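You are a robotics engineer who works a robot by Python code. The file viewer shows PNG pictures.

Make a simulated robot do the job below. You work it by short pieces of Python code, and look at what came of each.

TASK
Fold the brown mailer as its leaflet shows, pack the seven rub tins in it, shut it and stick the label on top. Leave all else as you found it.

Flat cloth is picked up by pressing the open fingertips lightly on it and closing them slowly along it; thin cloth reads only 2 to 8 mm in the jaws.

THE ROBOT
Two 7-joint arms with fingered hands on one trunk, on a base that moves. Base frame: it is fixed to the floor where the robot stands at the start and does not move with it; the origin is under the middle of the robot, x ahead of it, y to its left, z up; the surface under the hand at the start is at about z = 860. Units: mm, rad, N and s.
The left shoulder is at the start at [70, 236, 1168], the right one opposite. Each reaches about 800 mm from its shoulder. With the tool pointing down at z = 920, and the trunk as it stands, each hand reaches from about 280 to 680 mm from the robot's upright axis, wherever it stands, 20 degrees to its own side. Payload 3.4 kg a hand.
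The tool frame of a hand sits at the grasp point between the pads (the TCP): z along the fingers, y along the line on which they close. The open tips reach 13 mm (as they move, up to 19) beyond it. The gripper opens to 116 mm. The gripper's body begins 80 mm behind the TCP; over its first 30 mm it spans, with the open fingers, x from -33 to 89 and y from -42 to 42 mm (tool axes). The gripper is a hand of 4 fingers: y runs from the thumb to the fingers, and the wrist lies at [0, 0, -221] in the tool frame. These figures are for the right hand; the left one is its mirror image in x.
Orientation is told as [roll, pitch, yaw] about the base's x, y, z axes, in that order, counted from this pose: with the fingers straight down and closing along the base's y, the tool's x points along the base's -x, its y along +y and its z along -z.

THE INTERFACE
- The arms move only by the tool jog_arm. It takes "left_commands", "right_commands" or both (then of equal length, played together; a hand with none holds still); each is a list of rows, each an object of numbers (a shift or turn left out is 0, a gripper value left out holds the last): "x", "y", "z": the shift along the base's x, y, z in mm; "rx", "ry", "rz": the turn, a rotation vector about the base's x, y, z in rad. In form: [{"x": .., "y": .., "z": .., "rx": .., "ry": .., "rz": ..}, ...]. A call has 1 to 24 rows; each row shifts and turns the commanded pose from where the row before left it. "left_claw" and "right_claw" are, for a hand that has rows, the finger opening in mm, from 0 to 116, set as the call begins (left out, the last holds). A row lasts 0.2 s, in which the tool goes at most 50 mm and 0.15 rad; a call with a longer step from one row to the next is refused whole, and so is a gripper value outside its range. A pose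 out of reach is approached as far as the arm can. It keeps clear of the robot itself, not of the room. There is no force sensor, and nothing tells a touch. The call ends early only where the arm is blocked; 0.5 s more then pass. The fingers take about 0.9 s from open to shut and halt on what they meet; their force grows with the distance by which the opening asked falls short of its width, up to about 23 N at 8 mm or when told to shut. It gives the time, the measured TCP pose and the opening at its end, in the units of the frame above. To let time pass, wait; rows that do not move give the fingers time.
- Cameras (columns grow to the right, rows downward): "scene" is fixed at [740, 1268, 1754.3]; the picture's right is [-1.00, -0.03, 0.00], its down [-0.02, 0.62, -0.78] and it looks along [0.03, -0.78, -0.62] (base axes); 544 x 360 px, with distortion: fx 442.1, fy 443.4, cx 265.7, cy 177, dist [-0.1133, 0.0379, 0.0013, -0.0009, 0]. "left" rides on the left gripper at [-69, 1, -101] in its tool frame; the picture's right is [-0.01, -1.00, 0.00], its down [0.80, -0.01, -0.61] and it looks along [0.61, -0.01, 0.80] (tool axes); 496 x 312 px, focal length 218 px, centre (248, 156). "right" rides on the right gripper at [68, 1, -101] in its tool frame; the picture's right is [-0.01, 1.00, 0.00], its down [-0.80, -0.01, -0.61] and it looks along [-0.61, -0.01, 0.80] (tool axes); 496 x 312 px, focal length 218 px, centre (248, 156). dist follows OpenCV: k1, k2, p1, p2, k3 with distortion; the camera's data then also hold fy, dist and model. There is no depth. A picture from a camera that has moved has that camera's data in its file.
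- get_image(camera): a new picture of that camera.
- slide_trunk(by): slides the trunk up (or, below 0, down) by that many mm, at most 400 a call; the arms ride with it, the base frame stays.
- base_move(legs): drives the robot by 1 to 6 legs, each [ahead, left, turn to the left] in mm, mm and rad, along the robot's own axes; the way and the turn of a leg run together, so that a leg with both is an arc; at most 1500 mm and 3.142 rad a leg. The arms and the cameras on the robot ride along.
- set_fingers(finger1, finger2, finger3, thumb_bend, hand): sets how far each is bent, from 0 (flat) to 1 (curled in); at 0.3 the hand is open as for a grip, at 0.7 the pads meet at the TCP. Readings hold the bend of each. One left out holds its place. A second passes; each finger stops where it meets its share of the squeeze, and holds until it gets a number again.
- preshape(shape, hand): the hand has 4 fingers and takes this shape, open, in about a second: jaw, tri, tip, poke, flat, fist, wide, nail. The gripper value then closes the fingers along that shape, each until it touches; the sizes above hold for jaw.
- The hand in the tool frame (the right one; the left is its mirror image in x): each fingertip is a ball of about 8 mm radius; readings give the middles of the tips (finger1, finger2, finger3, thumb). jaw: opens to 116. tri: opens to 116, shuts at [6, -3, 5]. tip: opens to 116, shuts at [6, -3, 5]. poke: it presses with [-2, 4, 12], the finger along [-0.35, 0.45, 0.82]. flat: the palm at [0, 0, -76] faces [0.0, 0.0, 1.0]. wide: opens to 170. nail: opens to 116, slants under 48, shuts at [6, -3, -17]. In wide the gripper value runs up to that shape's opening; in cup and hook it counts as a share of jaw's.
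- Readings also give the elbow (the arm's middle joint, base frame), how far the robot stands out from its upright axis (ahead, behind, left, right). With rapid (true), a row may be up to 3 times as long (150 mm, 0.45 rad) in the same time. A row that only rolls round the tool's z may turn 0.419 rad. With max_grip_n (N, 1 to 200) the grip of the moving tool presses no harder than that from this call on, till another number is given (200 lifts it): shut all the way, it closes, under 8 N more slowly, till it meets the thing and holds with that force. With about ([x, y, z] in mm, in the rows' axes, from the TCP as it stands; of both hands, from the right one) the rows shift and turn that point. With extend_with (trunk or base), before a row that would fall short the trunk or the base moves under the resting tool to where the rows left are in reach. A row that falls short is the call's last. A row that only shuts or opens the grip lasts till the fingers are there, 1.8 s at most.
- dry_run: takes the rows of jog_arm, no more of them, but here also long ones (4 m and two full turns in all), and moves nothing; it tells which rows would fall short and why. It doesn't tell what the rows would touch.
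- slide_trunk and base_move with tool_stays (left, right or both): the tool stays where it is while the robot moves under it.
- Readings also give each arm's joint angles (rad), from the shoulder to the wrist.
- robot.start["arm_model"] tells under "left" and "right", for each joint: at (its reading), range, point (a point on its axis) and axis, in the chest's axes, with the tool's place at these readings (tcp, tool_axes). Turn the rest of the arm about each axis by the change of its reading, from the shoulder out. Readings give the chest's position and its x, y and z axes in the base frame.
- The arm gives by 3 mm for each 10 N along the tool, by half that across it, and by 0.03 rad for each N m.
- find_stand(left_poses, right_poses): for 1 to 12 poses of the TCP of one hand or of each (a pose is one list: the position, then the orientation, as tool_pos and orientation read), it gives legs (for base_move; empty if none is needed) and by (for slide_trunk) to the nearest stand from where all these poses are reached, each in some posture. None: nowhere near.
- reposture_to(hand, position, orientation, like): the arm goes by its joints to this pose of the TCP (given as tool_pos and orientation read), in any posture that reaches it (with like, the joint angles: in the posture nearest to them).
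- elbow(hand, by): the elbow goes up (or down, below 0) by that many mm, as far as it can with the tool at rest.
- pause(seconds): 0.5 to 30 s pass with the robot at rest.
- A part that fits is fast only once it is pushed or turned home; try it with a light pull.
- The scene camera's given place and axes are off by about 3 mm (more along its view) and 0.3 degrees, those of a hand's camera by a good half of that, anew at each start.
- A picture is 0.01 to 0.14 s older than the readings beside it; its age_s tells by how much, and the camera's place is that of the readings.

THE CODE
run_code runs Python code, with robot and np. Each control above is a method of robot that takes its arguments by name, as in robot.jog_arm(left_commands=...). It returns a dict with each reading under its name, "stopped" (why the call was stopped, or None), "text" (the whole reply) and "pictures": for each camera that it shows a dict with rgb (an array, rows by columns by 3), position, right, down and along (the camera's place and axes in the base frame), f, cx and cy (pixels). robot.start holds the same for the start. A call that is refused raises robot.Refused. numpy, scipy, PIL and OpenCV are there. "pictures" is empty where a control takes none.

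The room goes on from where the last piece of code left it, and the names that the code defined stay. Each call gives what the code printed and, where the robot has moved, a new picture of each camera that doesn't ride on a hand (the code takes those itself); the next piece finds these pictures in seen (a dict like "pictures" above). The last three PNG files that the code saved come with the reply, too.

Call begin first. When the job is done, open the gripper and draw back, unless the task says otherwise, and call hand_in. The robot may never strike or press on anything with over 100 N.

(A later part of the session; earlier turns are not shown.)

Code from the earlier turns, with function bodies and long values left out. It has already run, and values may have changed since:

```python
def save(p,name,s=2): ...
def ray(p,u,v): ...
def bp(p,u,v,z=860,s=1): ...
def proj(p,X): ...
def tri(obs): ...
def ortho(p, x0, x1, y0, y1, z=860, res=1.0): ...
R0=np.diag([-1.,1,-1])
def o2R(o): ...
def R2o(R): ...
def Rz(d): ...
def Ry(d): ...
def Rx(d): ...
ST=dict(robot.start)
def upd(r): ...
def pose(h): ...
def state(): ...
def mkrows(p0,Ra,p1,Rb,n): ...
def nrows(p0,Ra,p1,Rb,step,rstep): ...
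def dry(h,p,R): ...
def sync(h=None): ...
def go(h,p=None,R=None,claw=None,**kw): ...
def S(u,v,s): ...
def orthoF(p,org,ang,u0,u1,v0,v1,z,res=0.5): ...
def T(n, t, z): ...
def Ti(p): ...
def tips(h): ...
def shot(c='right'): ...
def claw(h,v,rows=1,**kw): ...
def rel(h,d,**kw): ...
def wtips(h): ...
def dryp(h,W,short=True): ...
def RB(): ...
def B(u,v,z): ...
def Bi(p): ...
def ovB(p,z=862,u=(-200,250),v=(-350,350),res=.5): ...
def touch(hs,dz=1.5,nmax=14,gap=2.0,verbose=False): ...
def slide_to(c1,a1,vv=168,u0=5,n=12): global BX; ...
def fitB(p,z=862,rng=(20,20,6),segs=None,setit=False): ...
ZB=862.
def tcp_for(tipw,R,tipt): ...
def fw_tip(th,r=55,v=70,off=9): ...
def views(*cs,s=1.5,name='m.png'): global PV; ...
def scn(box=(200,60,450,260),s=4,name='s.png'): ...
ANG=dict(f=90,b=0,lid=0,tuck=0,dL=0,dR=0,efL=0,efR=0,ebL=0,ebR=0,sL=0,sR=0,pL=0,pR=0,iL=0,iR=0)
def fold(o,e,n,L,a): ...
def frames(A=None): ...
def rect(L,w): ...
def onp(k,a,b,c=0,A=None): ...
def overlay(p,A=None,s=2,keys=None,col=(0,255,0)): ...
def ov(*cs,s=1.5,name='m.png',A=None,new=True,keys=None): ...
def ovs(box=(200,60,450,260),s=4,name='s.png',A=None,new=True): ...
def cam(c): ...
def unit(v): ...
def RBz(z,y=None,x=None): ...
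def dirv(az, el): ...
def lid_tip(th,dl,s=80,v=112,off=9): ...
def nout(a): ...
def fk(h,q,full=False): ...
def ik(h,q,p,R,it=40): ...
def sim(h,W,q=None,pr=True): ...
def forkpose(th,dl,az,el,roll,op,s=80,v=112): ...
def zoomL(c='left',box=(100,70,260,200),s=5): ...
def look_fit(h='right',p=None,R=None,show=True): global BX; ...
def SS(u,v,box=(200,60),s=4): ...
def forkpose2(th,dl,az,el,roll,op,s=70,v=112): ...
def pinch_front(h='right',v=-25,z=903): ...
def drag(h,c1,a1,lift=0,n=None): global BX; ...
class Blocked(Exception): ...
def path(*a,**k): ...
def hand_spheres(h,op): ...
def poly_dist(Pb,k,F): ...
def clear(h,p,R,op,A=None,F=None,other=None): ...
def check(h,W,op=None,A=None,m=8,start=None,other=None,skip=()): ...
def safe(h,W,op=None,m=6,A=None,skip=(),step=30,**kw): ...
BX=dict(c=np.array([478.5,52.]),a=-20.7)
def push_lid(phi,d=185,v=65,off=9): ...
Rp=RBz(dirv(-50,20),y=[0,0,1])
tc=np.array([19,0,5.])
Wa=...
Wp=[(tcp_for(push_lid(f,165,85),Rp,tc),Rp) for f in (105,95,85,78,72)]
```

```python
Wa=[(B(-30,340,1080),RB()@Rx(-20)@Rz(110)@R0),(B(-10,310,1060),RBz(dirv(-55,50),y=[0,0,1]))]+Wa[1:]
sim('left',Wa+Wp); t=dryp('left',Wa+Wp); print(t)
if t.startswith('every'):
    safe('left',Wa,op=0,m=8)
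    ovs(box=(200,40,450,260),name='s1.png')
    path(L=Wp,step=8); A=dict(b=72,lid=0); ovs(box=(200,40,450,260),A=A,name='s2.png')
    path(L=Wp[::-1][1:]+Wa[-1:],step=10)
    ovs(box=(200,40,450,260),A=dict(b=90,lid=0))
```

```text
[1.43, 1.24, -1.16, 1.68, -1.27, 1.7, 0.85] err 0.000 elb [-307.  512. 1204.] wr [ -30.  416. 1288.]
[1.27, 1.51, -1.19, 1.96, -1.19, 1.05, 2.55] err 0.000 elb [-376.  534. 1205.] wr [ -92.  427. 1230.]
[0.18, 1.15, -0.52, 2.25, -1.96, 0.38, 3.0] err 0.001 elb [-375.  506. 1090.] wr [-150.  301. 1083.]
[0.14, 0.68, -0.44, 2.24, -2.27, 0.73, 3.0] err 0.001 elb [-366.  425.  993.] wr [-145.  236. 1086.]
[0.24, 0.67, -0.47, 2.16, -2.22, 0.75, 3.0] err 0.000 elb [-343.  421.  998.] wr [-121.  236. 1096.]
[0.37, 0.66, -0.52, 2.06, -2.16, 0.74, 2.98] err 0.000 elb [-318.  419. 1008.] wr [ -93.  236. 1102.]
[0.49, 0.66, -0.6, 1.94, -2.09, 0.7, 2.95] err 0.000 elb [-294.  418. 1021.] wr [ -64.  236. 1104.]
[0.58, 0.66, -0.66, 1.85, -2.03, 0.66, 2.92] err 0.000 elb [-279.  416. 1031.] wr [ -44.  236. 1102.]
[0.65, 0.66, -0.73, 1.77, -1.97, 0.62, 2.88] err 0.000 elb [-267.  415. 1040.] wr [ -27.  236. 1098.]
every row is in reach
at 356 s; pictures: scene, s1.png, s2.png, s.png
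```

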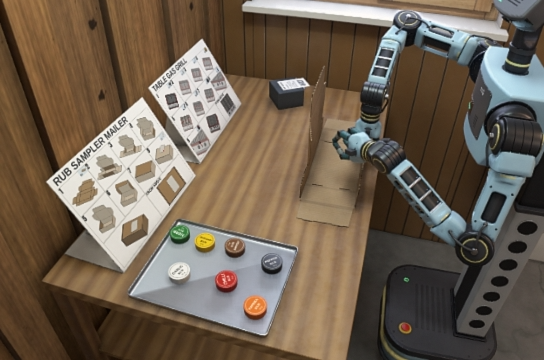

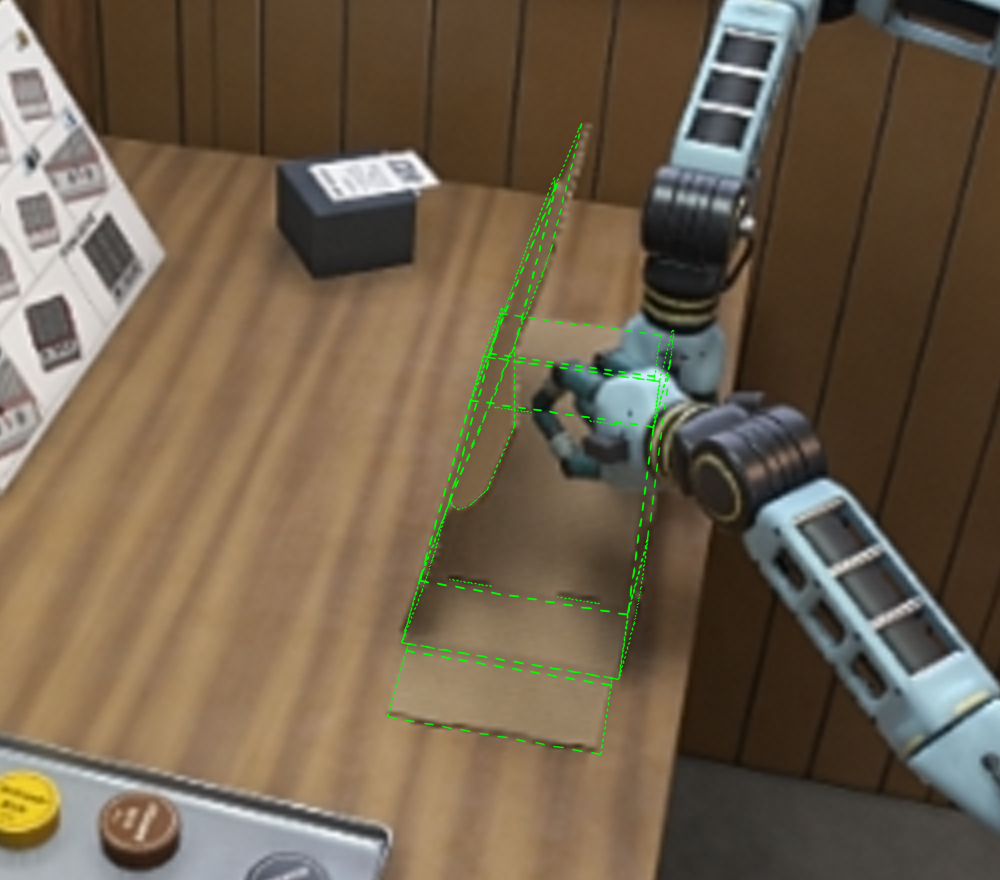

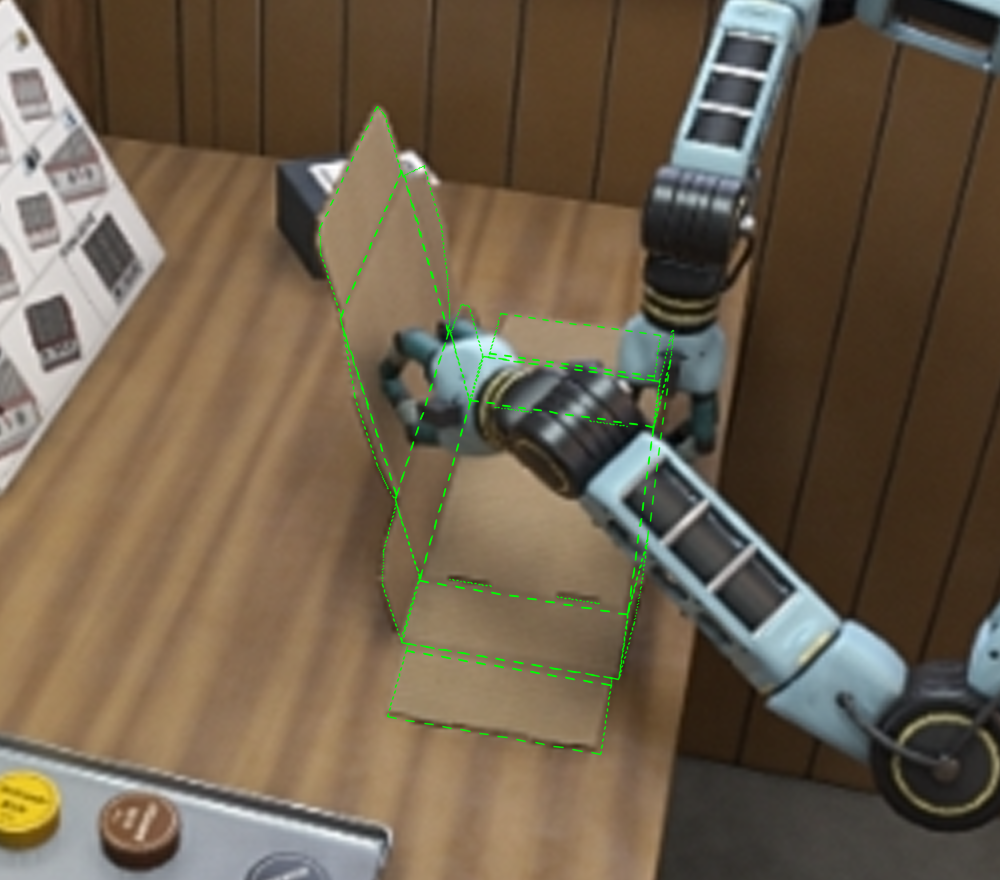

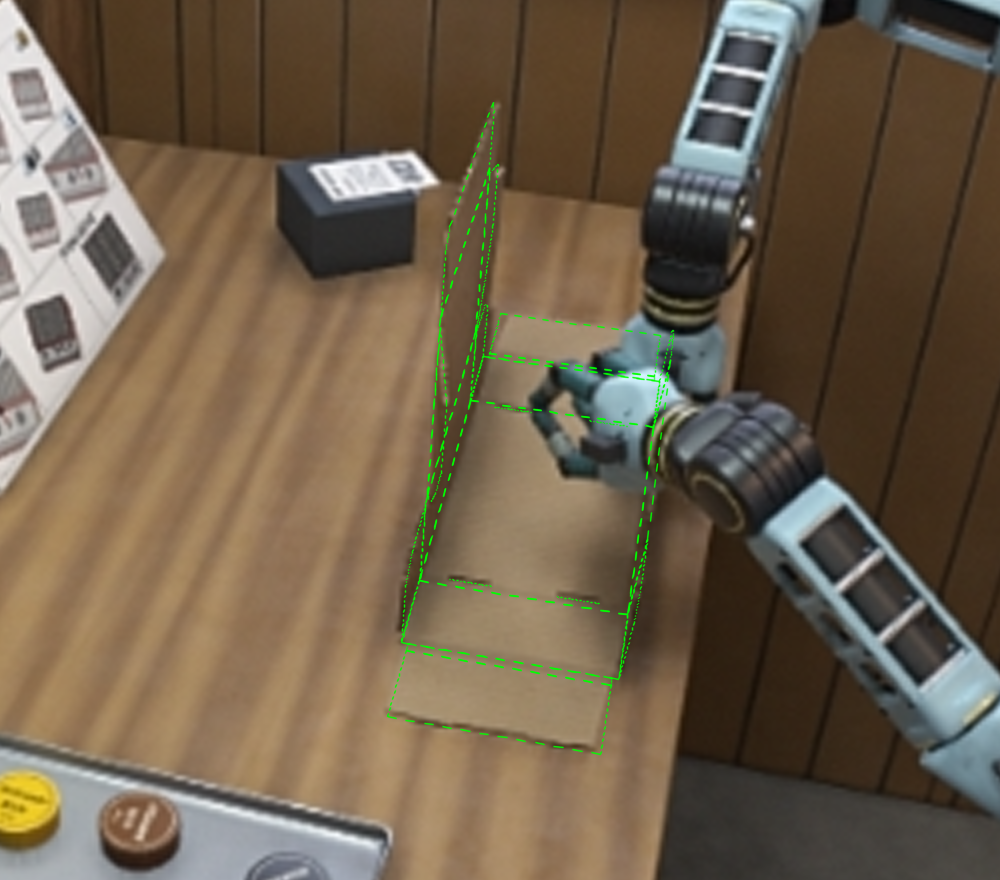

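```python
ANG.update(b=90,lid=0,dL=15,f=86)
def side_R(h,el,az=90):
    sg=1 if h=='left' else -1
    return RBz(dirv(-sg*az,el),x=[0,0,-sg])   # camera on top
def ear_pose(h,k,phi,el=35,op=66,r=50,zt=50,A=None):
    """k='f' or 'b'; upper fingertip of the pair on that side pushes the ear"""
    sg=1 if h=='left' else -1; su=-1 if k=='f' else 1; sd='L' if sg>0 else 'R'
    R=side_R(h,el); Rb=RB().T@R
    ts=[np.array([x,y,5.]) for x in(19,-19) for y in(op/2+8,-op/2-8)]
    t=max(ts,key=lambda t:su*(Rb@t)[0]*10+(Rb@t)[2])
    return (tcp_for(onp('e'+k+sd,r,zt,-9.5,dict(A or {},**{'e'+k+sd:phi})),R,t),R)
def ear_plan(h,k,pm=135):
    sg=1 if h=='left' else -1; su=-1 if k=='f' else 1
    p0,R=ear_pose(h,k,0,r=48); out=RB()@np.array([su*10,0,0.])
    Wa=[(p0+out+RB()@np.array([0,sg*60,25.]),R),(p0+out,R)]
    ph=list(range(0,pm-5,15))+[pm]
    return Wa,[ear_pose(h,k,f,r=48+7*min(f,90)/90) for f in ph],ph
Wa,We,ph=ear_plan('left','f')
W0=[(B(-10,310,1060),RBz(dirv(-55,50),y=[0,0,1])),(B(-30,330,1060),RB()@Rx(-25)@Rz(110)@R0),(B(-30,330,1050),RB()@Rx(-30)@Rz(10)@R0),(B(-40,320,1000),side_R('left',45))]
q=sim('left',W0+Wa+We[::3]); print(dryp('left',W0+Wa+We))
check('left',W0+Wa,op=66,m=10)
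check('left',We,op=66,A=[dict(efL=f) for f in ph],m=8,start=Wa[-1])
Wa2,We2,ph2=ear_plan('left','b'); print('back ear')
sim('left',Wa2+We2[::3],q=q)
check('left',Wa2,op=66,m=10,start=Wa[0],A=dict(efL=90))
check('left',We2,op=66,A=[dict(efL=90,ebL=f) for f in ph2],m=8,start=Wa2[-1])
```

```text
[0.33, 0.92, 0.1, 1.96, -1.66, 1.6, 2.63] err 0.000 elb [-342.  481. 1064.] wr [ -92.  427. 1230.]
[0.82, 1.04, -0.41, 1.68, -1.48, 1.88, 0.87] err 0.000 elb [-295.  490. 1126.] wr [ -30.  424. 1261.]
[0.71, 1.01, -0.3, 1.66, -1.47, 1.86, -0.92] err 0.001 elb [-301.  488. 1110.] wr [ -30.  441. 1242.]
[0.39, 0.87, -0.02, 1.61, -1.44, 1.82, -2.82] err 0.000 elb [-327.  469. 1055.] wr [ -40.  477. 1157.]
[0.14, 0.61, 0.07, 1.69, -1.55, 1.71, -2.91] err 0.000 elb [-363.  419.  991.] wr [ -64.  431. 1050.]
[0.12, 0.48, -0.01, 1.74, -1.69, 1.64, -2.87] err 0.000 elb [-364.  386.  970.] wr [ -64.  371. 1025.]
[0.16, 0.47, -0.03, 1.69, -1.69, 1.64, -2.88] err 0.001 elb [-354.  385.  972.] wr [ -54.  371. 1025.]
[0.32, 0.45, -0.1, 1.52, -1.71, 1.64, -2.91] err 0.000 elb [-316.  377.  982.] wr [ -15.  367. 1027.]
[0.42, 0.37, -0.17, 1.43, -1.77, 1.61, -2.89] err 0.000 elb [-291.  354.  985.] wr [  10.  333. 1029.]
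[0.39, 0.29, -0.19, 1.51, -1.85, 1.58, -2.82] err 0.000 elb [-296.  334.  975.] wr [   1.  291. 1028.]
every row is in reach
  left wp 5 {'efL': (9, 'tipTc'), 'sL': (9, 'tipFn')}
  left wp 0 {'efL': (0, 'tipTc')}
  left wp 1 {'efL': (0, 'tipTc')}
  left wp 2 {'efL': (0, 'tipTc')}
  left wp 3 {'efL': (0, 'tipTc')}
  left wp 4 {'efL': (0, 'tipTc')}
  left wp 5 {'efL': (0, 'tipTc'), 'ebL': (5, 'proxFn')}
  left wp 6 {'efL': (0, 'tipTc'), 'ebL': (-3, 'proxFn')}
  left wp 7 {'efL': (0, 'tipTc'), 'ebL': (-3, 'proxFn'), 'dL': (6, 'proxFc')}
  left wp 8 {'efL': (0, 'tipTc'), 'ebL': (0, 'proxFn'), 'dL': (-2, 'proxFc')}
  left wp 9 {'efL': (0, 'tipTc'), 'ebL': (7, 'proxFn'), 'dL': (3, 'proxFc')}
back ear
[0.73, 0.54, -0.3, 0.99, -1.57, 1.67, -3.0] err 0.108 elb [-243.  395. 1048.] wr [  60.  431. 1051.]
[0.69, 0.48, -0.4, 1.06, -1.57, 1.54, -3.0] err 0.078 elb [-244.  377. 1033.] wr [  60.  371. 1026.]
[0.64, 0.5, -0.38, 1.13, -1.57, 1.54, -3.0] err 0.029 elb [-254.  382. 1027.] wr [  50.  371. 1026.]
[0.47, 0.57, -0.33, 1.38, -1.55, 1.51, -2.94] err 0.000 elb [-291.  400. 1010.] wr [  11.  366. 1025.]
[0.37, 0.56, -0.33, 1.55, -1.59, 1.45, -2.85] err 0.000 elb [-310.  398.  998.] wr [ -14.  333. 1025.]
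[0.42, 0.48, -0.39, 1.53, -1.66, 1.41, -2.79] err 0.000 elb [-296.  376.  993.] wr [  -5.  291. 1025.]
  left wp 1 {'ebL': (10, 'tipFc'), 'sL': (9, 'tipTn')}
  left wp 0 {'ebL': (0, 'tipFc')}
  left wp 1 {'ebL': (0, 'tipFc')}
  left wp 2 {'ebL': (0, 'tipFc')}
  left wp 3 {'ebL': (0, 'tipFc')}
  left wp 4 {'ebL': (0, 'tipFc')}
  left wp 5 {'ebL': (0, 'tipFc')}
  left wp 6 {'efL': (0, 'tipTc'), 'ebL': (0, 'tipFc')}
  left wp 7 {'efL': (-7, 'distTc'), 'ebL': (0, 'tipFc')}
  left wp 8 {'efL': (-8, 'distTc'), 'ebL': (0, 'tipFc')}
  left wp 9 {'efL': (-9, 'distTc'), 'ebL': (0, 'tipFc')}
at 356 s; pictures: scene
```

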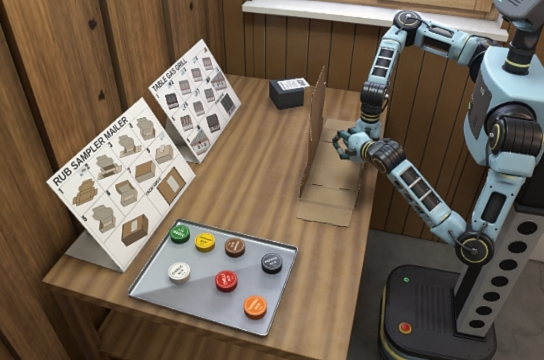

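```python
def ear_plan(h,k,pm=135,op=56,el=38):
    sg=1 if h=='left' else -1; su=-1 if k=='f' else 1
    p0,R=ear_pose(h,k,0,r=48,op=op,el=el,zt=52); out=RB()@np.array([su*9,0,0.])
    Wa=[(p0+out+RB()@np.array([0,sg*60,25.]),R),(p0+out,R)]
    ph=list(range(0,pm-5,15))+[pm]
    return Wa,[ear_pose(h,k,f,r=48,op=op,el=el,zt=52) for f in ph],ph
Wa,We,ph=ear_plan('left','f')
check('left',We,op=56,A=[dict(efL=f) for f in ph],m=8,start=Wa[-1],skip=('efL',))
safe('left',W0[:2],op=56,m=8)
upd(robot.elbow(hand='left',by=80)); sync('left')
safe('left',W0[2:]+Wa,m=5,fine=True); state()
ov('left',s=2)
```

```text
left wp 8 {'dL': (8, 'proxFc')}
left [514.2 286.8 901. ] [   0.6  -52.2 -102.7] open 55.1 q [0.36, 1.06, -0.66, 1.8, -1.22, 1.09, -2.9] elb [308.6, 641.9, 1085.7]
right [449.6  78.2 904.3] [ 0.1  0.1 77.3] open 0.9 q [1.74, 0.41, -2.03, 1.86, -1.52, 1.16, 1.4] elb [314.9, -171.5, 1250.8]
t 372.0 base [68.6, 217.9, -0.223] chest [66.5, 219.4, 1214.8]
at 372 s; pictures: scene, m.png
```

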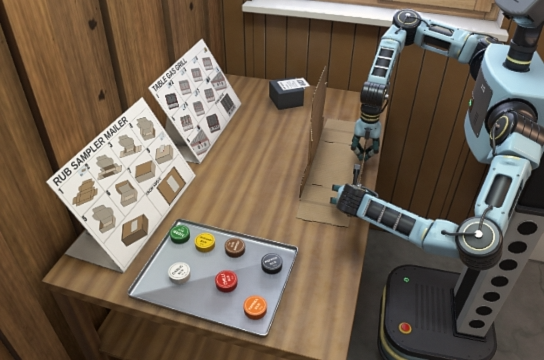

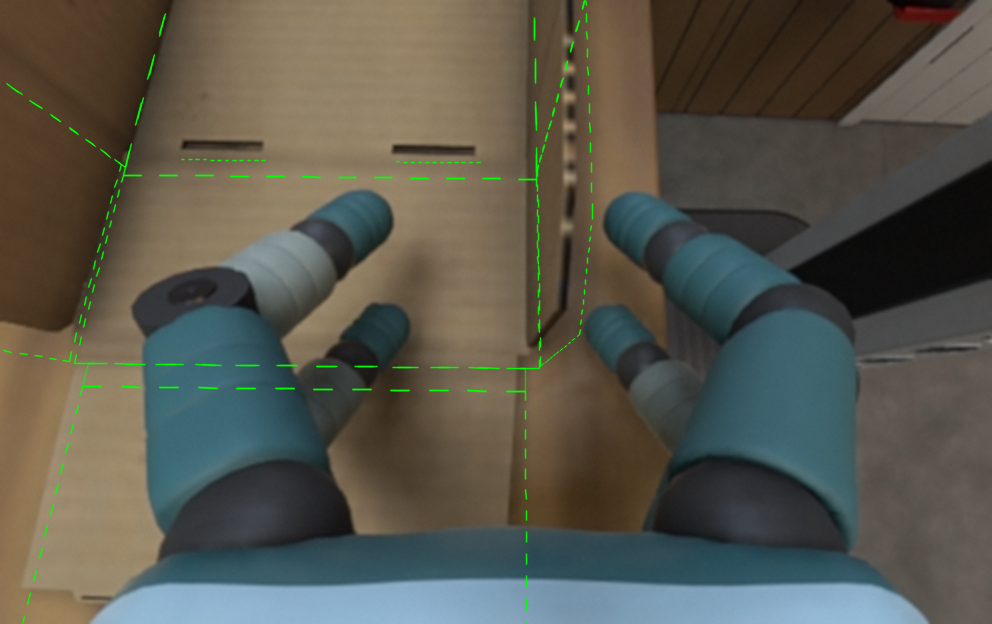

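```python
BX['c']=BX['c']+np.array([2.,-6]); BX['a']=-0.4
Wa,We,ph=ear_plan('left','f')
t=dryp('left',We); print(t); assert t.startswith('every')
path(L=We,step=10,fine=True)
ov('left',A=dict(efL=135),name='m1.png')
R=We[-1][1]
path(L=We[::-1][1:4]+[(B(0,185,915),R)],step=12)
ov('left',A=dict(efL=90),s=2)
```

```text
every row is in reach
at 380 s; pictures: scene, m1.png, m.png
```

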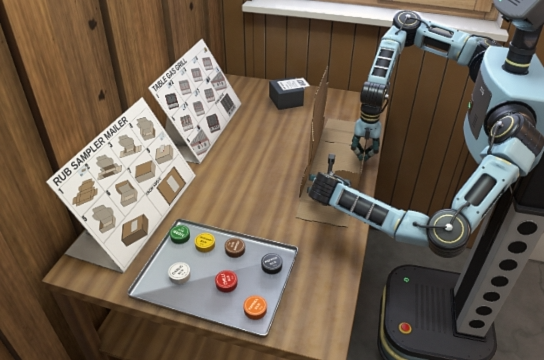

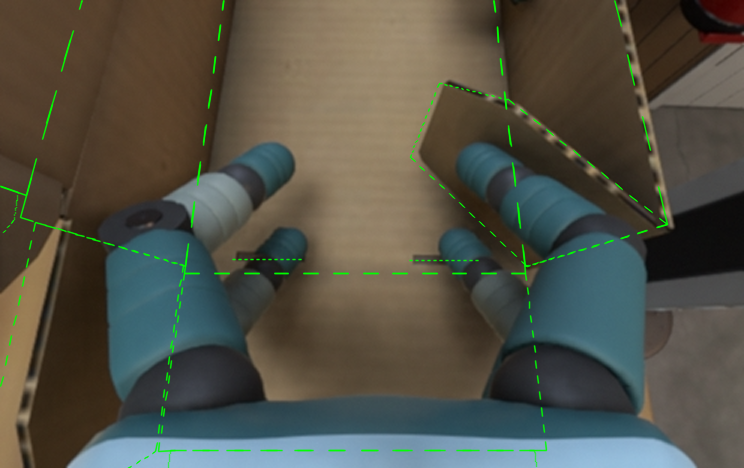

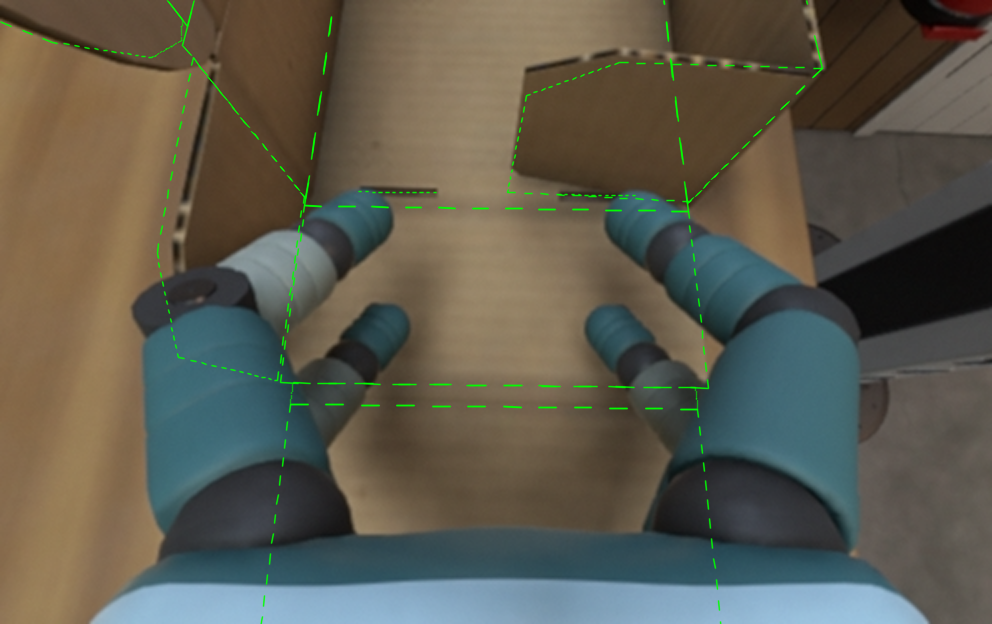

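```python
ANG.update(efL=96,b=91)
BX['c']=BX['c']+np.array([-2.,0])
Wa2,We2,ph2=ear_plan('left','b',pm=130)
check('left',We2,op=56,A=[dict(ebL=f) for f in ph2],m=8,start=Wa2[-1],skip=('ebL',))
R=We2[-1][1]
W=[(B(0,270,930),R)]+Wa2
t=dryp('left',W+We2); print(t); assert t.startswith('every')
safe('left',W,m=4,fine=True)
ov('left',name='m0.png')
path(L=We2,step=10,fine=True)
ov('left',A=dict(ebL=130),name='m1.png')
path(L=We2[::-1][1:4]+[(B(0,195,925),R)],step=12)
ov('left',A=dict(ebL=90),s=2)
```

```text
left wp 6 {'efL': (5, 'tipTc')}
  left wp 7 {'efL': (-8, 'tipTc')}
  left wp 8 {'efL': (-7, 'distTc'), 'dL': (6, 'proxFc')}
  left wp 9 {'efL': (-7, 'distTc'), 'dL': (2, 'proxFc')}
left hand would fall short: row 2, 3 (row 2: joint 7 at its end (1 is at the shoulder); short by 27.0 mm and 0.0 rad; another posture of the arm reaches the last pose; with extend_with the robot looks for a place from which the rows are in reach)
Traceback (most recent call last):
  File "code73", line 8, in <module>
    t=dryp('left',W+We2); print(t); assert t.startswith('every')
                                           ~~~~~~~~~~~~^^^^^^^^^
AssertionError
at 380 s; pictures: scene
```

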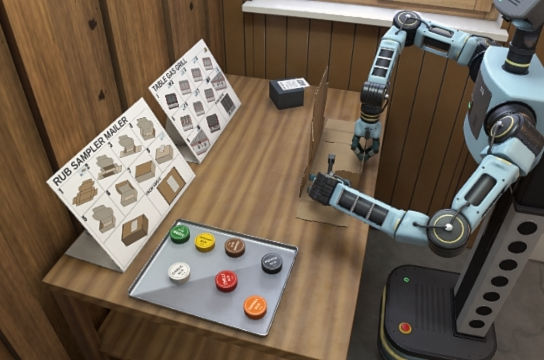

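```python
def ear_pose(h,k,phi,el=35,op=66,r=50,zt=50,A=None,az=90):
    sg=1 if h=='left' else -1; su=-1 if k=='f' else 1; sd='L' if sg>0 else 'R'
    R=side_R(h,el,az); Rb=RB().T@R
    ts=[np.array([x,y,5.]) for x in(19,-19) for y in(op/2+8,-op/2-8)]
    t=max(ts,key=lambda t:su*(Rb@t)[0]*.6+(Rb@t)[2])
    return (tcp_for(onp('e'+k+sd,r,zt,-9.5,dict(A or {},**{'e'+k+sd:phi})),R,t),R)
def ear_plan(h,k,pm=135,op=56,el=38,az0=90,az1=90):
    sg=1 if h=='left' else -1; su=-1 if k=='f' else 1
    p0,R=ear_pose(h,k,0,r=48,op=op,el=el,zt=52,az=az0); out=RB()@np.array([su*9,0,0.])
    Wa=[(p0+out+RB()@np.array([0,sg*55,20.]),R),(p0+out,R)]
    ph=list(range(0,pm-5,15))+[pm]
    return Wa,[ear_pose(h,k,f,r=48,op=op,el=el,zt=52,az=az0+(az1-az0)*min(f/90,1)) for f in ph],ph
Wa2,We2,ph2=ear_plan('left','b',pm=130,az0=76,az1=86)
check('left',We2,op=56,A=[dict(ebL=f) for f in ph2],m=8,start=Wa2[-1])
W=[(B(0,265,930),Wa2[0][1])]+Wa2
t=dryp('left',W+We2); print(t); assert t.startswith('every')
safe('left',W,m=3,fine=True)
ov('left',name='m0.png')
```

```text
left wp 0 {'ebL': (-6, 'tipFn')}
  left wp 1 {'ebL': (0, 'tipFc')}
  left wp 2 {'ebL': (0, 'tipFc')}
  left wp 3 {'ebL': (0, 'tipFc')}
  left wp 4 {'ebL': (0, 'tipFc')}
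  left wp 5 {'ebL': (0, 'tipFc')}
  left wp 6 {'efL': (0, 'tipTc'), 'ebL': (0, 'tipFc')}
  left wp 7 {'efL': (-7, 'distTc'), 'ebL': (0, 'tipFc')}
  left wp 8 {'efL': (-9, 'distTc'), 'ebL': (0, 'tipFc')}
  left wp 9 {'efL': (-9, 'tipTn'), 'ebL': (0, 'tipFc'), 'dL': (5, 'proxFc')}
every row is in reach
  left wp 2 {'ebL': (3, 'tipFn')}
Traceback (most recent call last):
  File "code74", line 18, in <module>
    safe('left',W,m=3,fine=True)
    ~~~~^^^^^^^^^^^^^^^^^^^^^^^^
  File "code64", line 53, in safe
    if not all([check(h,W,o,A=A,m=m,skip=skip) for o in ops]): raise Blocked('clearance')
                                                               ^^^^^^^^^^^^^^^^^^^^^^^^^^
Blocked: clearance
at 380 s; pictures: scene
```

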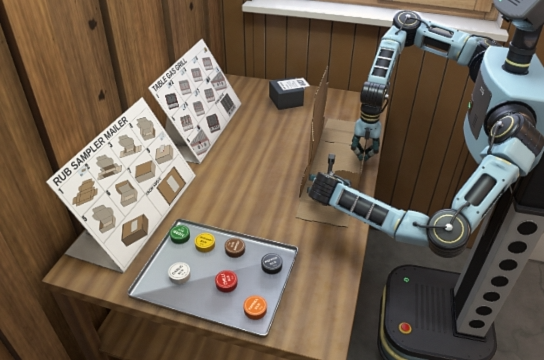

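```python
ex=RB()@np.array([7.,0,0]); W=[W[0]]+[(p+ex,R) for p,R in Wa2]
safe('left',W,m=4,fine=True)
ov('left',name='m0.png')
path(L=We2,step=10,fine=True)
ov('left',A=dict(ebL=130),name='m1.png')
R=We2[-1][1]
path(L=We2[::-1][1:4]+[(B(0,195,925),R)],step=12)
ov('left',A=dict(ebL=90),s=2)
```

```text
at 392 s; pictures: scene, m0.png, m1.png, m.png
```

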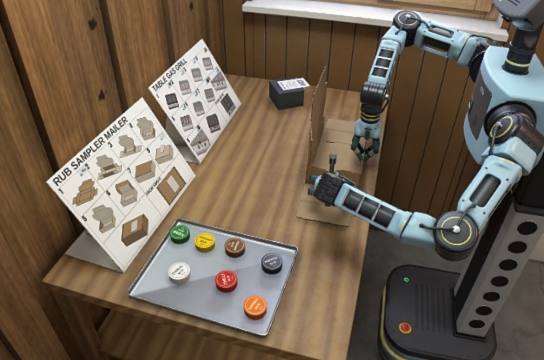

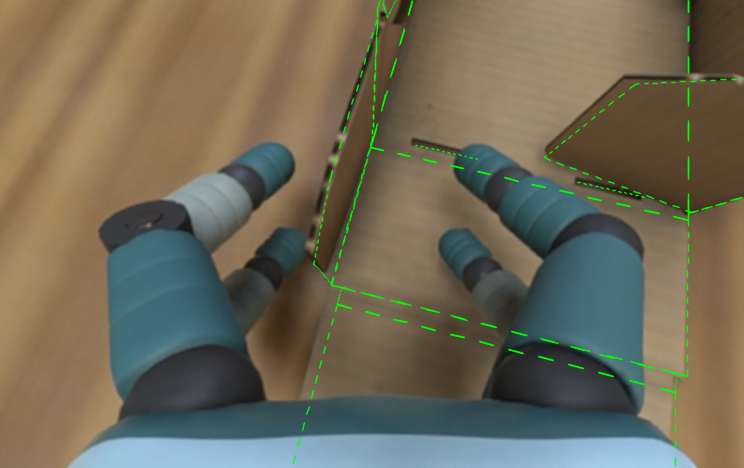

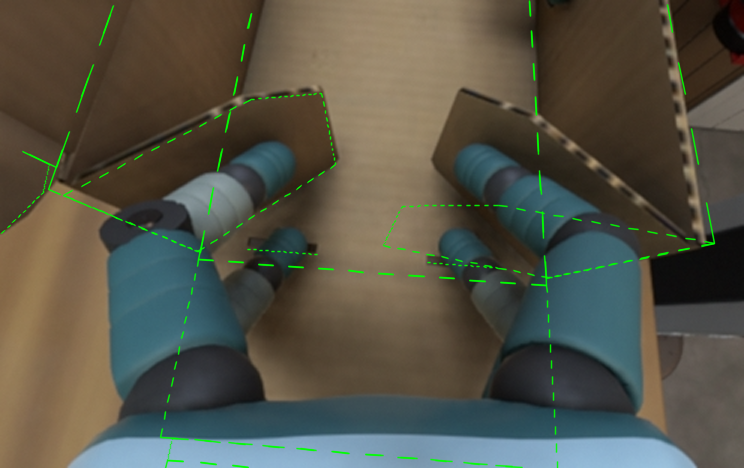

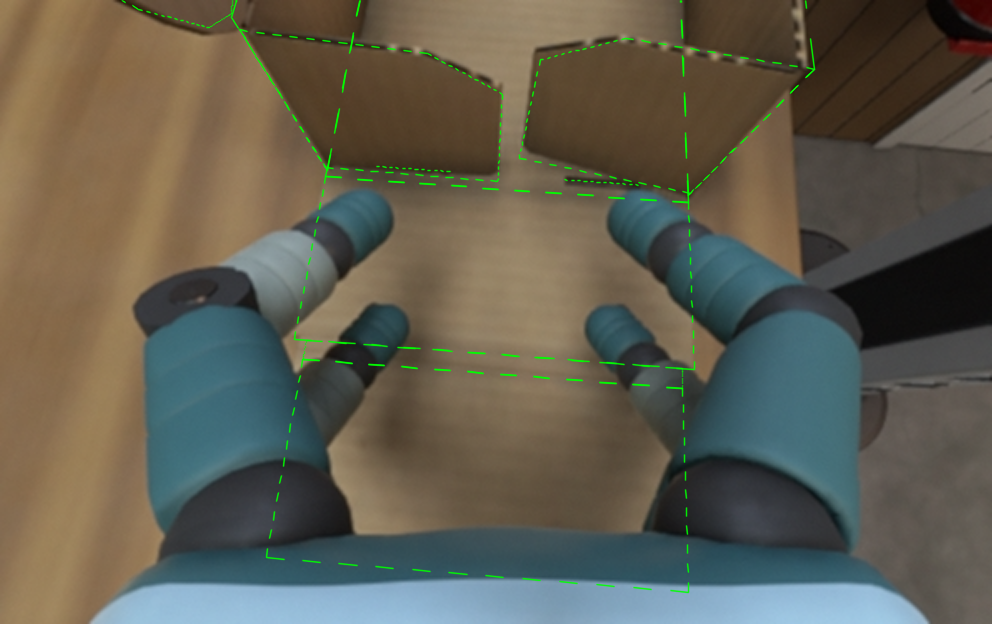

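```python
ANG.update(efL=96,ebL=90,f=87)
def mir(w):
    p,R=w; b=Bi(p); return (B(b[0],-b[1],b[2]),RB()@np.diag([1,-1,1])@RB().T@R@np.diag([-1,1,1]))
Rv=RB()@Rz(90)@R0
claw('right',40,rows=3)
safe('right',[(B(-84,-25,975),Rv)],m=3,step=20)
WR=[(B(-70,-250,1010),Rv),mir((B(-40,300,1010),RB()@Rx(-30)@Rz(10)@R0)),mir((B(-40,290,980),side_R('left',45)))]
sim('right',WR)
safe('right',WR,op=56,m=12)
WL=[(B(-30,260,990),side_R('left',45)),(B(-50,260,1010),RB()@Rx(-25)@Rz(10)@R0),(B(-70,200,1000),Rv),(B(-84,25,975),Rv)]
safe('left',WL,op=40,m=12)
ov('left','right'); state()
```

```text
[2.01, 1.18, -2.0, 2.03, -1.43, 1.49, 0.81] err 0.000 elb [-299. -450. 1253.] wr [ -70. -250. 1231.]
[1.89, 1.36, -1.96, 1.66, -1.0, 1.36, -1.18] err 0.000 elb [-338. -470. 1224.] wr [ -40. -411. 1202.]
[0.51, 1.21, -0.46, 1.54, -1.11, 1.53, -3.0] err 0.003 elb [-344. -459. 1126.] wr [ -40. -447. 1137.]
left [461.6 125.6 977.4] [ 0.1 -0.1 77.4] open 37.8 q [1.31, 0.3, -1.35, 1.76, -1.79, 1.75, 1.42] elb [452.5, 430.9, 1151.8]
right [ 437.2 -192.3  979.5] [  -0.5   45.  -103.5] open 55.5 q [0.43, 1.11, -0.3, 1.53, -1.22, 1.6, -2.96] elb [103.8, -281.0, 1107.8]
t 414.4 base [68.6, 217.9, -0.223] chest [66.4, 215.9, 1212.5]
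at 414 s; pictures: scene, m.png
```

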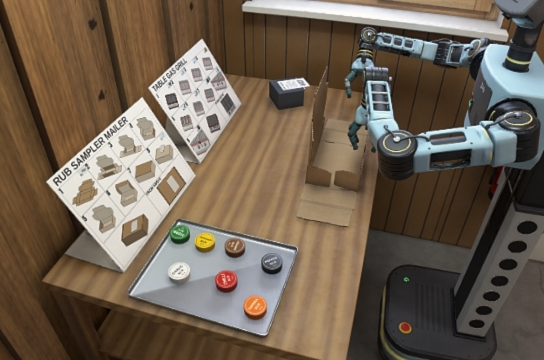

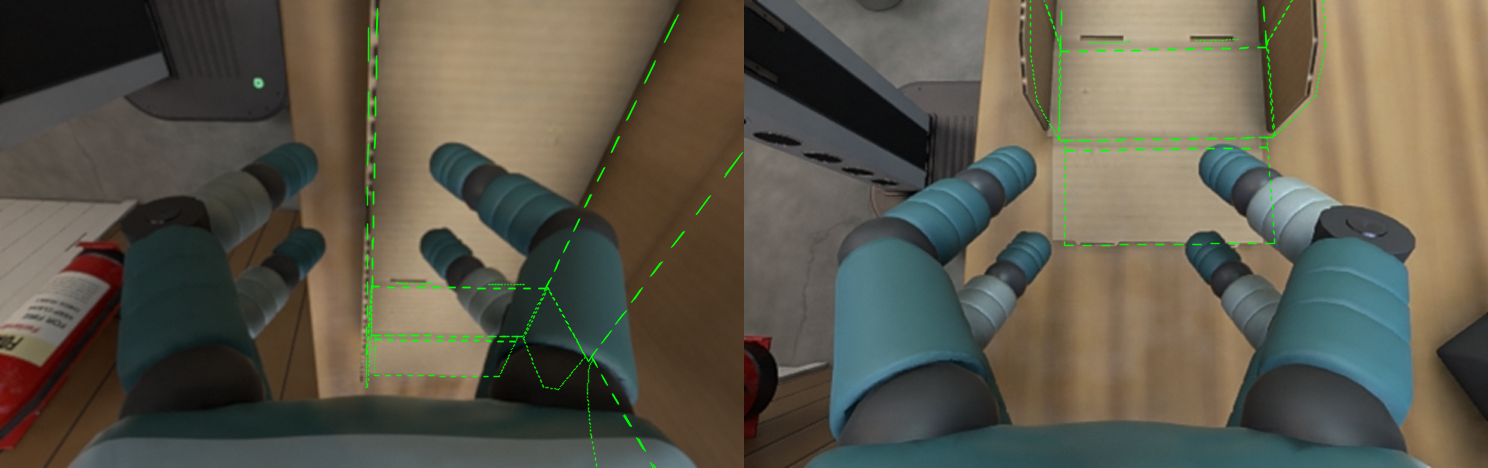

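```python
BX=dict(c=np.array([444.5,-29.]),a=-1.2); Rv=RB()@Rz(90)@R0
safe('left',[(B(-84,25,903),Rv)],m=4,step=15,fine=True)
claw('left',0,rows=4); print('pinch',ST['left_opening'],tips('left')[:,1]); assert abs(tips('left')[:,1]).max()<14
upd(robot.elbow(hand='right',by=60)); sync('right')
Wa,We,ph=ear_plan('right','f',pm=131,az0=86,az1=88)
check('right',We,op=56,A=[dict(efR=f) for f in ph],m=8,start=Wa[-1],skip=('efR',))
t=dryp('right',Wa+We); print(t); assert t.startswith('every')
safe('right',Wa,m=4,fine=True)
ov('right',s=2)
```

```text
pinch 0.0 [ 6.9  7.1 -5.4 -5.2]
every row is in reach
at 423 s; pictures: scene, m.png
```

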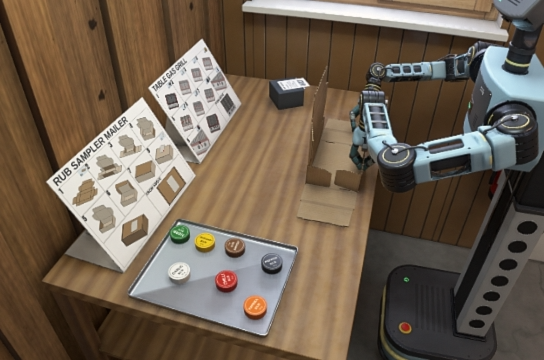

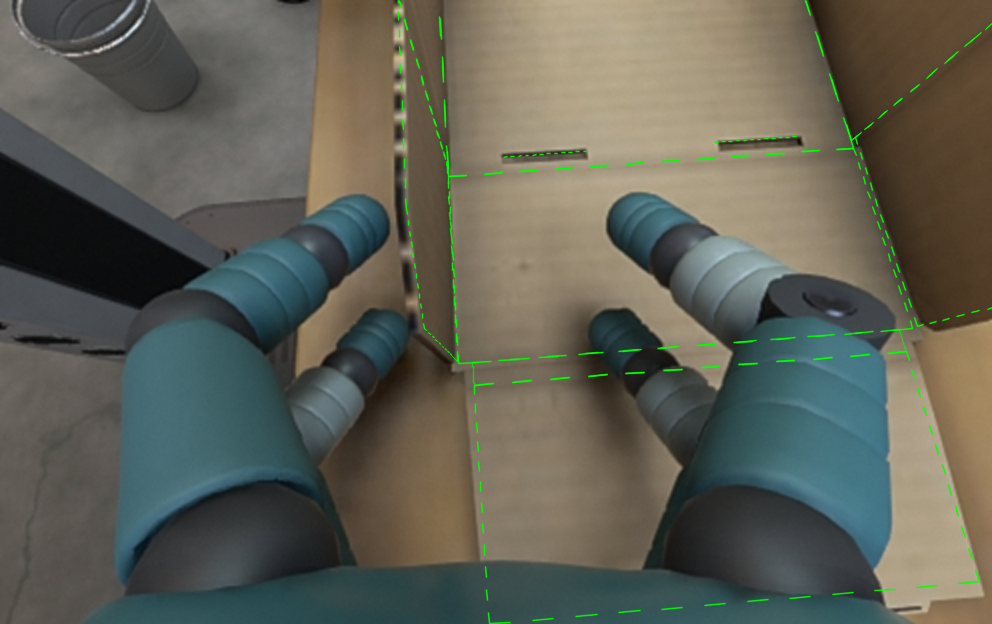

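```python
path(Rr=We,step=10,fine=True)
ov('right',A=dict(efR=131),name='m1.png')
R=We[-1][1]
path(Rr=We[::-1][1:4]+[(B(0,-190,920),R)],step=12)
ANG.update(efR=91)
ov('right',name='m2.png')
Wa2,We2,ph2=ear_plan('right','b',pm=130,az0=74,az1=86)
ex=RB()@np.array([7.,0,0]); W=[(B(0,-265,930),Wa2[0][1])]+[(p+ex,R) for p,R in Wa2]
t=dryp('right',W+We2); print(t); assert t.startswith('every')
print([Ti(p) for p,R in W])
safe('right',W,m=3.5,fine=True)
ov('right')
```

```text
right err [-0.7  0.8 -3.5] 0.007
every row is in reach
[array([ 439. , -293.9,  930. ]), array([ 507.2, -265.5,  921.3]), array([ 508.4, -210.5,  901.3])]
at 435 s; pictures: scene, m1.png, m2.png, m.png
```

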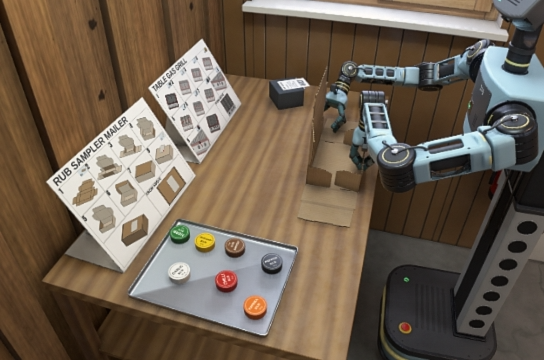

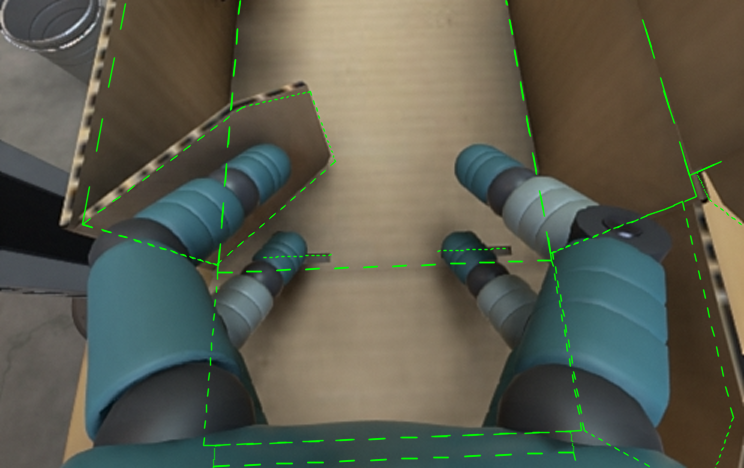

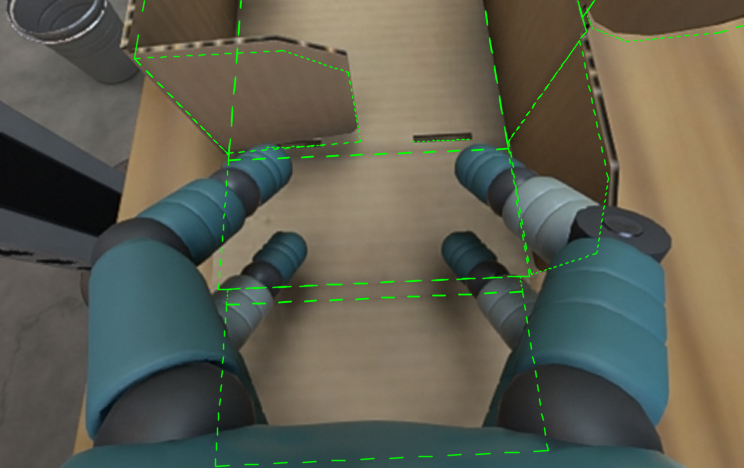

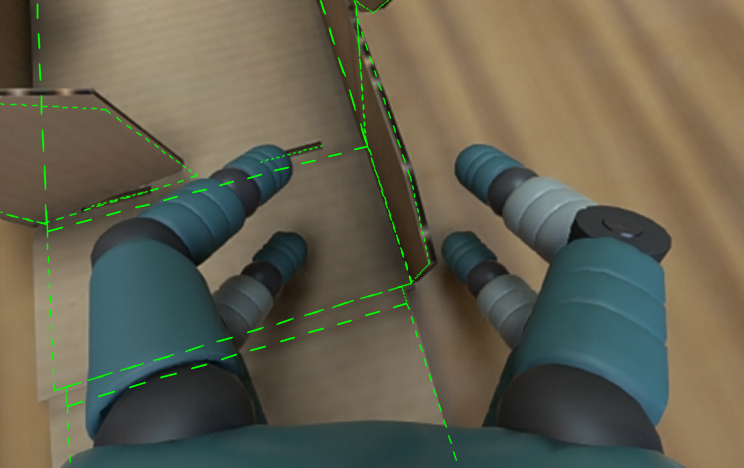

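```python
path(Rr=We2,step=10,fine=True)
ov('right',A=dict(ebR=130),name='m1.png')
R=We2[-1][1]
path(Rr=We2[::-1][1:4]+[(B(0,-200,935),R)],step=12)
ANG.update(efR=93,ebR=90)
ov('right',s=2); ovs(box=(260,50,420,240),s=5)
```

```text
at 443 s; pictures: scene, m1.png, m.png, s.png
```

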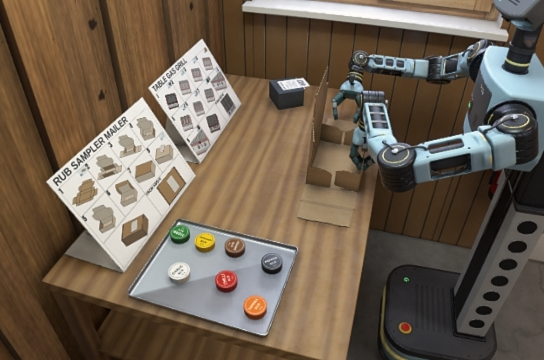

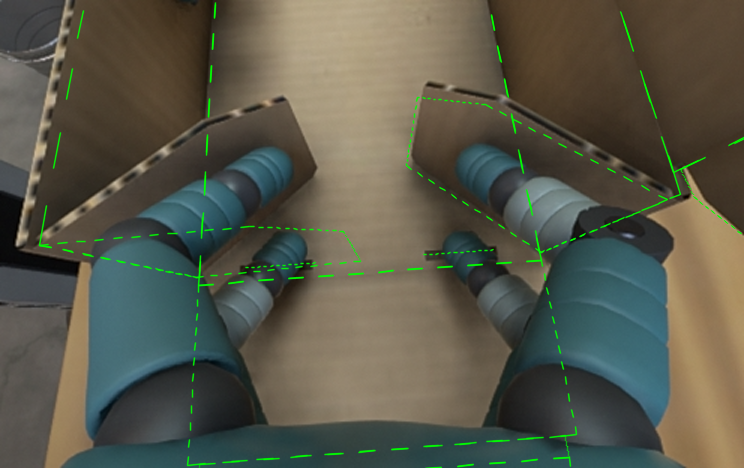

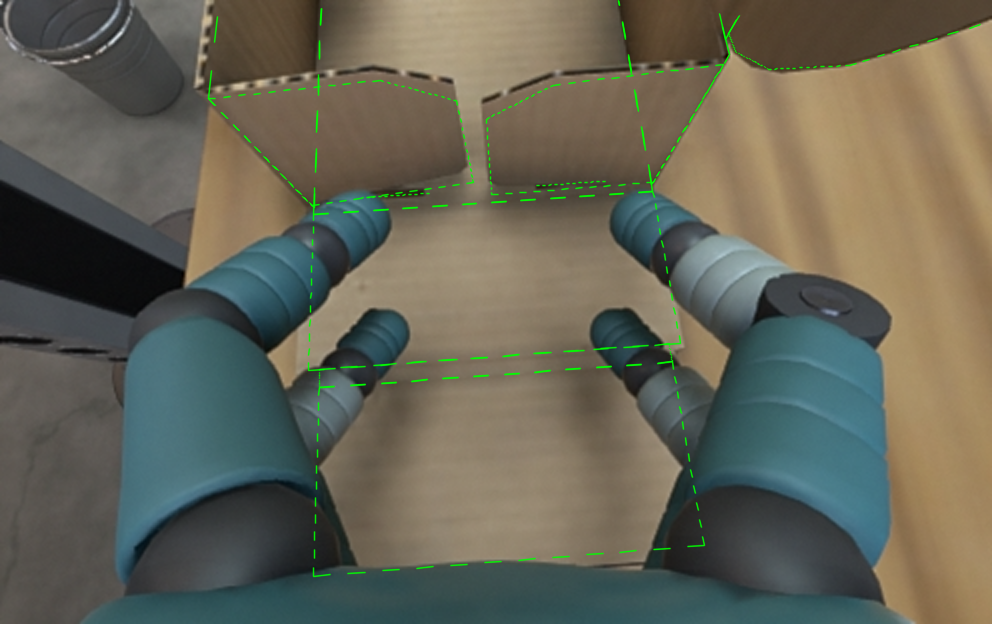

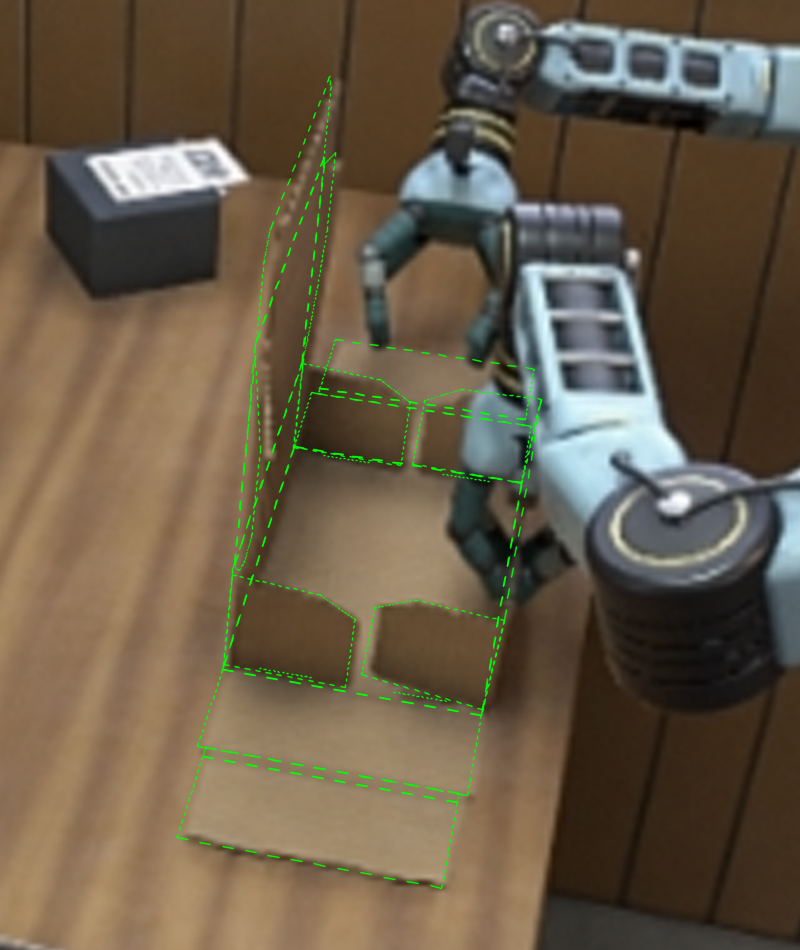

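```python
ANG.update(b=92,lid=0,dL=17,dR=0,f=86)
Rp=RBz(dirv(-52,25),y=[0,0,1]); tc=np.array([19,0,5.])
WaL=[(B(-30,280,990),side_R('left',45)),(B(-40,290,1010),RB()@Rx(-30)@Rz(10)@R0),(B(-40,300,1020),RB()@Rx(-25)@Rz(110)@R0),(B(-10,280,1030),RBz(dirv(-58,50),y=[0,0,1])),(tcp_for(push_lid(104,165,160),Rp,tc),Rp),(tcp_for(push_lid(100,165,88),Rp,tc),Rp)]
WpL=[(tcp_for(push_lid(f,165,88),Rp,tc),Rp) for f in (92,85,78,71)]
WaR=[mir(w) for w in WaL]; WpR=[mir(w) for w in WpL]
sim('right',WaR+WpR); t=dryp('right',WaR+WpR); print(t)
check('right',WaR,op=56,m=10); check('right',WpR,op=0,A=[dict(b=f) for f in (92,85,78,71)],m=10,start=WaR[-1])
```

```text
[0.47, 1.11, -0.32, 1.57, -1.21, 1.59, -2.9] err 0.000 elb [-331. -457. 1103.] wr [ -30. -437. 1147.]
[0.77, 1.29, -0.65, 1.72, -1.26, 1.55, -1.02] err 0.000 elb [-332. -474. 1155.] wr [ -40. -401. 1202.]
[0.89, 1.3, -0.74, 1.74, -1.31, 1.6, 0.76] err 0.001 elb [-329. -474. 1165.] wr [ -40. -394. 1221.]
[0.74, 1.53, -0.75, 1.92, -1.15, 1.03, 2.39] err 0.000 elb [-377. -489. 1198.] wr [ -85. -401. 1200.]
[0.63, 1.39, -0.87, 2.11, -1.27, 0.37, 2.53] err 0.000 elb [-356. -481. 1159.] wr [-108. -310. 1115.]
[0.51, 1.04, -0.67, 2.12, -1.89, 0.6, 3.0] err 0.001 elb [-320. -443. 1083.] wr [ -97. -238. 1118.]
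[0.61, 1.01, -0.74, 2.03, -1.83, 0.6, 2.95] err 0.000 elb [-303. -436. 1085.] wr [ -74. -238. 1121.]
[0.69, 0.97, -0.79, 1.94, -1.78, 0.61, 2.9] err 0.000 elb [-289. -429. 1087.] wr [ -54. -238. 1122.]
[0.75, 0.92, -0.84, 1.85, -1.73, 0.61, 2.84] err 0.000 elb [-276. -421. 1087.] wr [ -34. -238. 1120.]
[0.8, 0.87, -0.87, 1.75, -1.67, 0.61, 2.76] err 0.000 elb [-264. -411. 1086.] wr [ -14. -238. 1116.]
every row is in reach
  right wp 0 {'lid': (-2, 'tipFn')}
  right wp 1 {'lid': (-2, 'tipFn')}
  right wp 2 {'lid': (-1, 'tipFn')}
  right wp 3 {'lid': (-1, 'tipTn')}
at 443 s; pictures: scene
```

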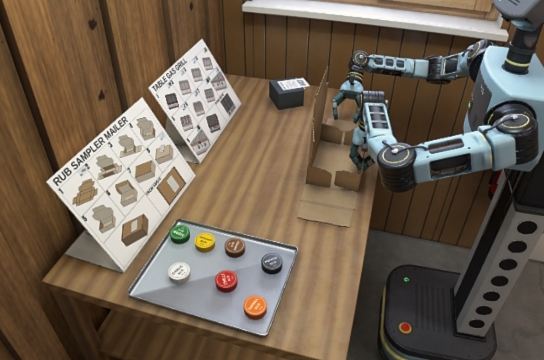

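```python
safe('right',WaR[:4],m=8)
safe('right',WaR[4:],op=0,m=8)
path(Rr=WpR,step=8)
path(Rr=WpR[::-1][1:]+WaR[-1:],step=10)
ovs(box=(260,50,420,240),s=5,A=dict(b=88))
```

```text
right err [-2.3 -3.2  1.2] 0.003
at 462 s; pictures: scene, s.png
```

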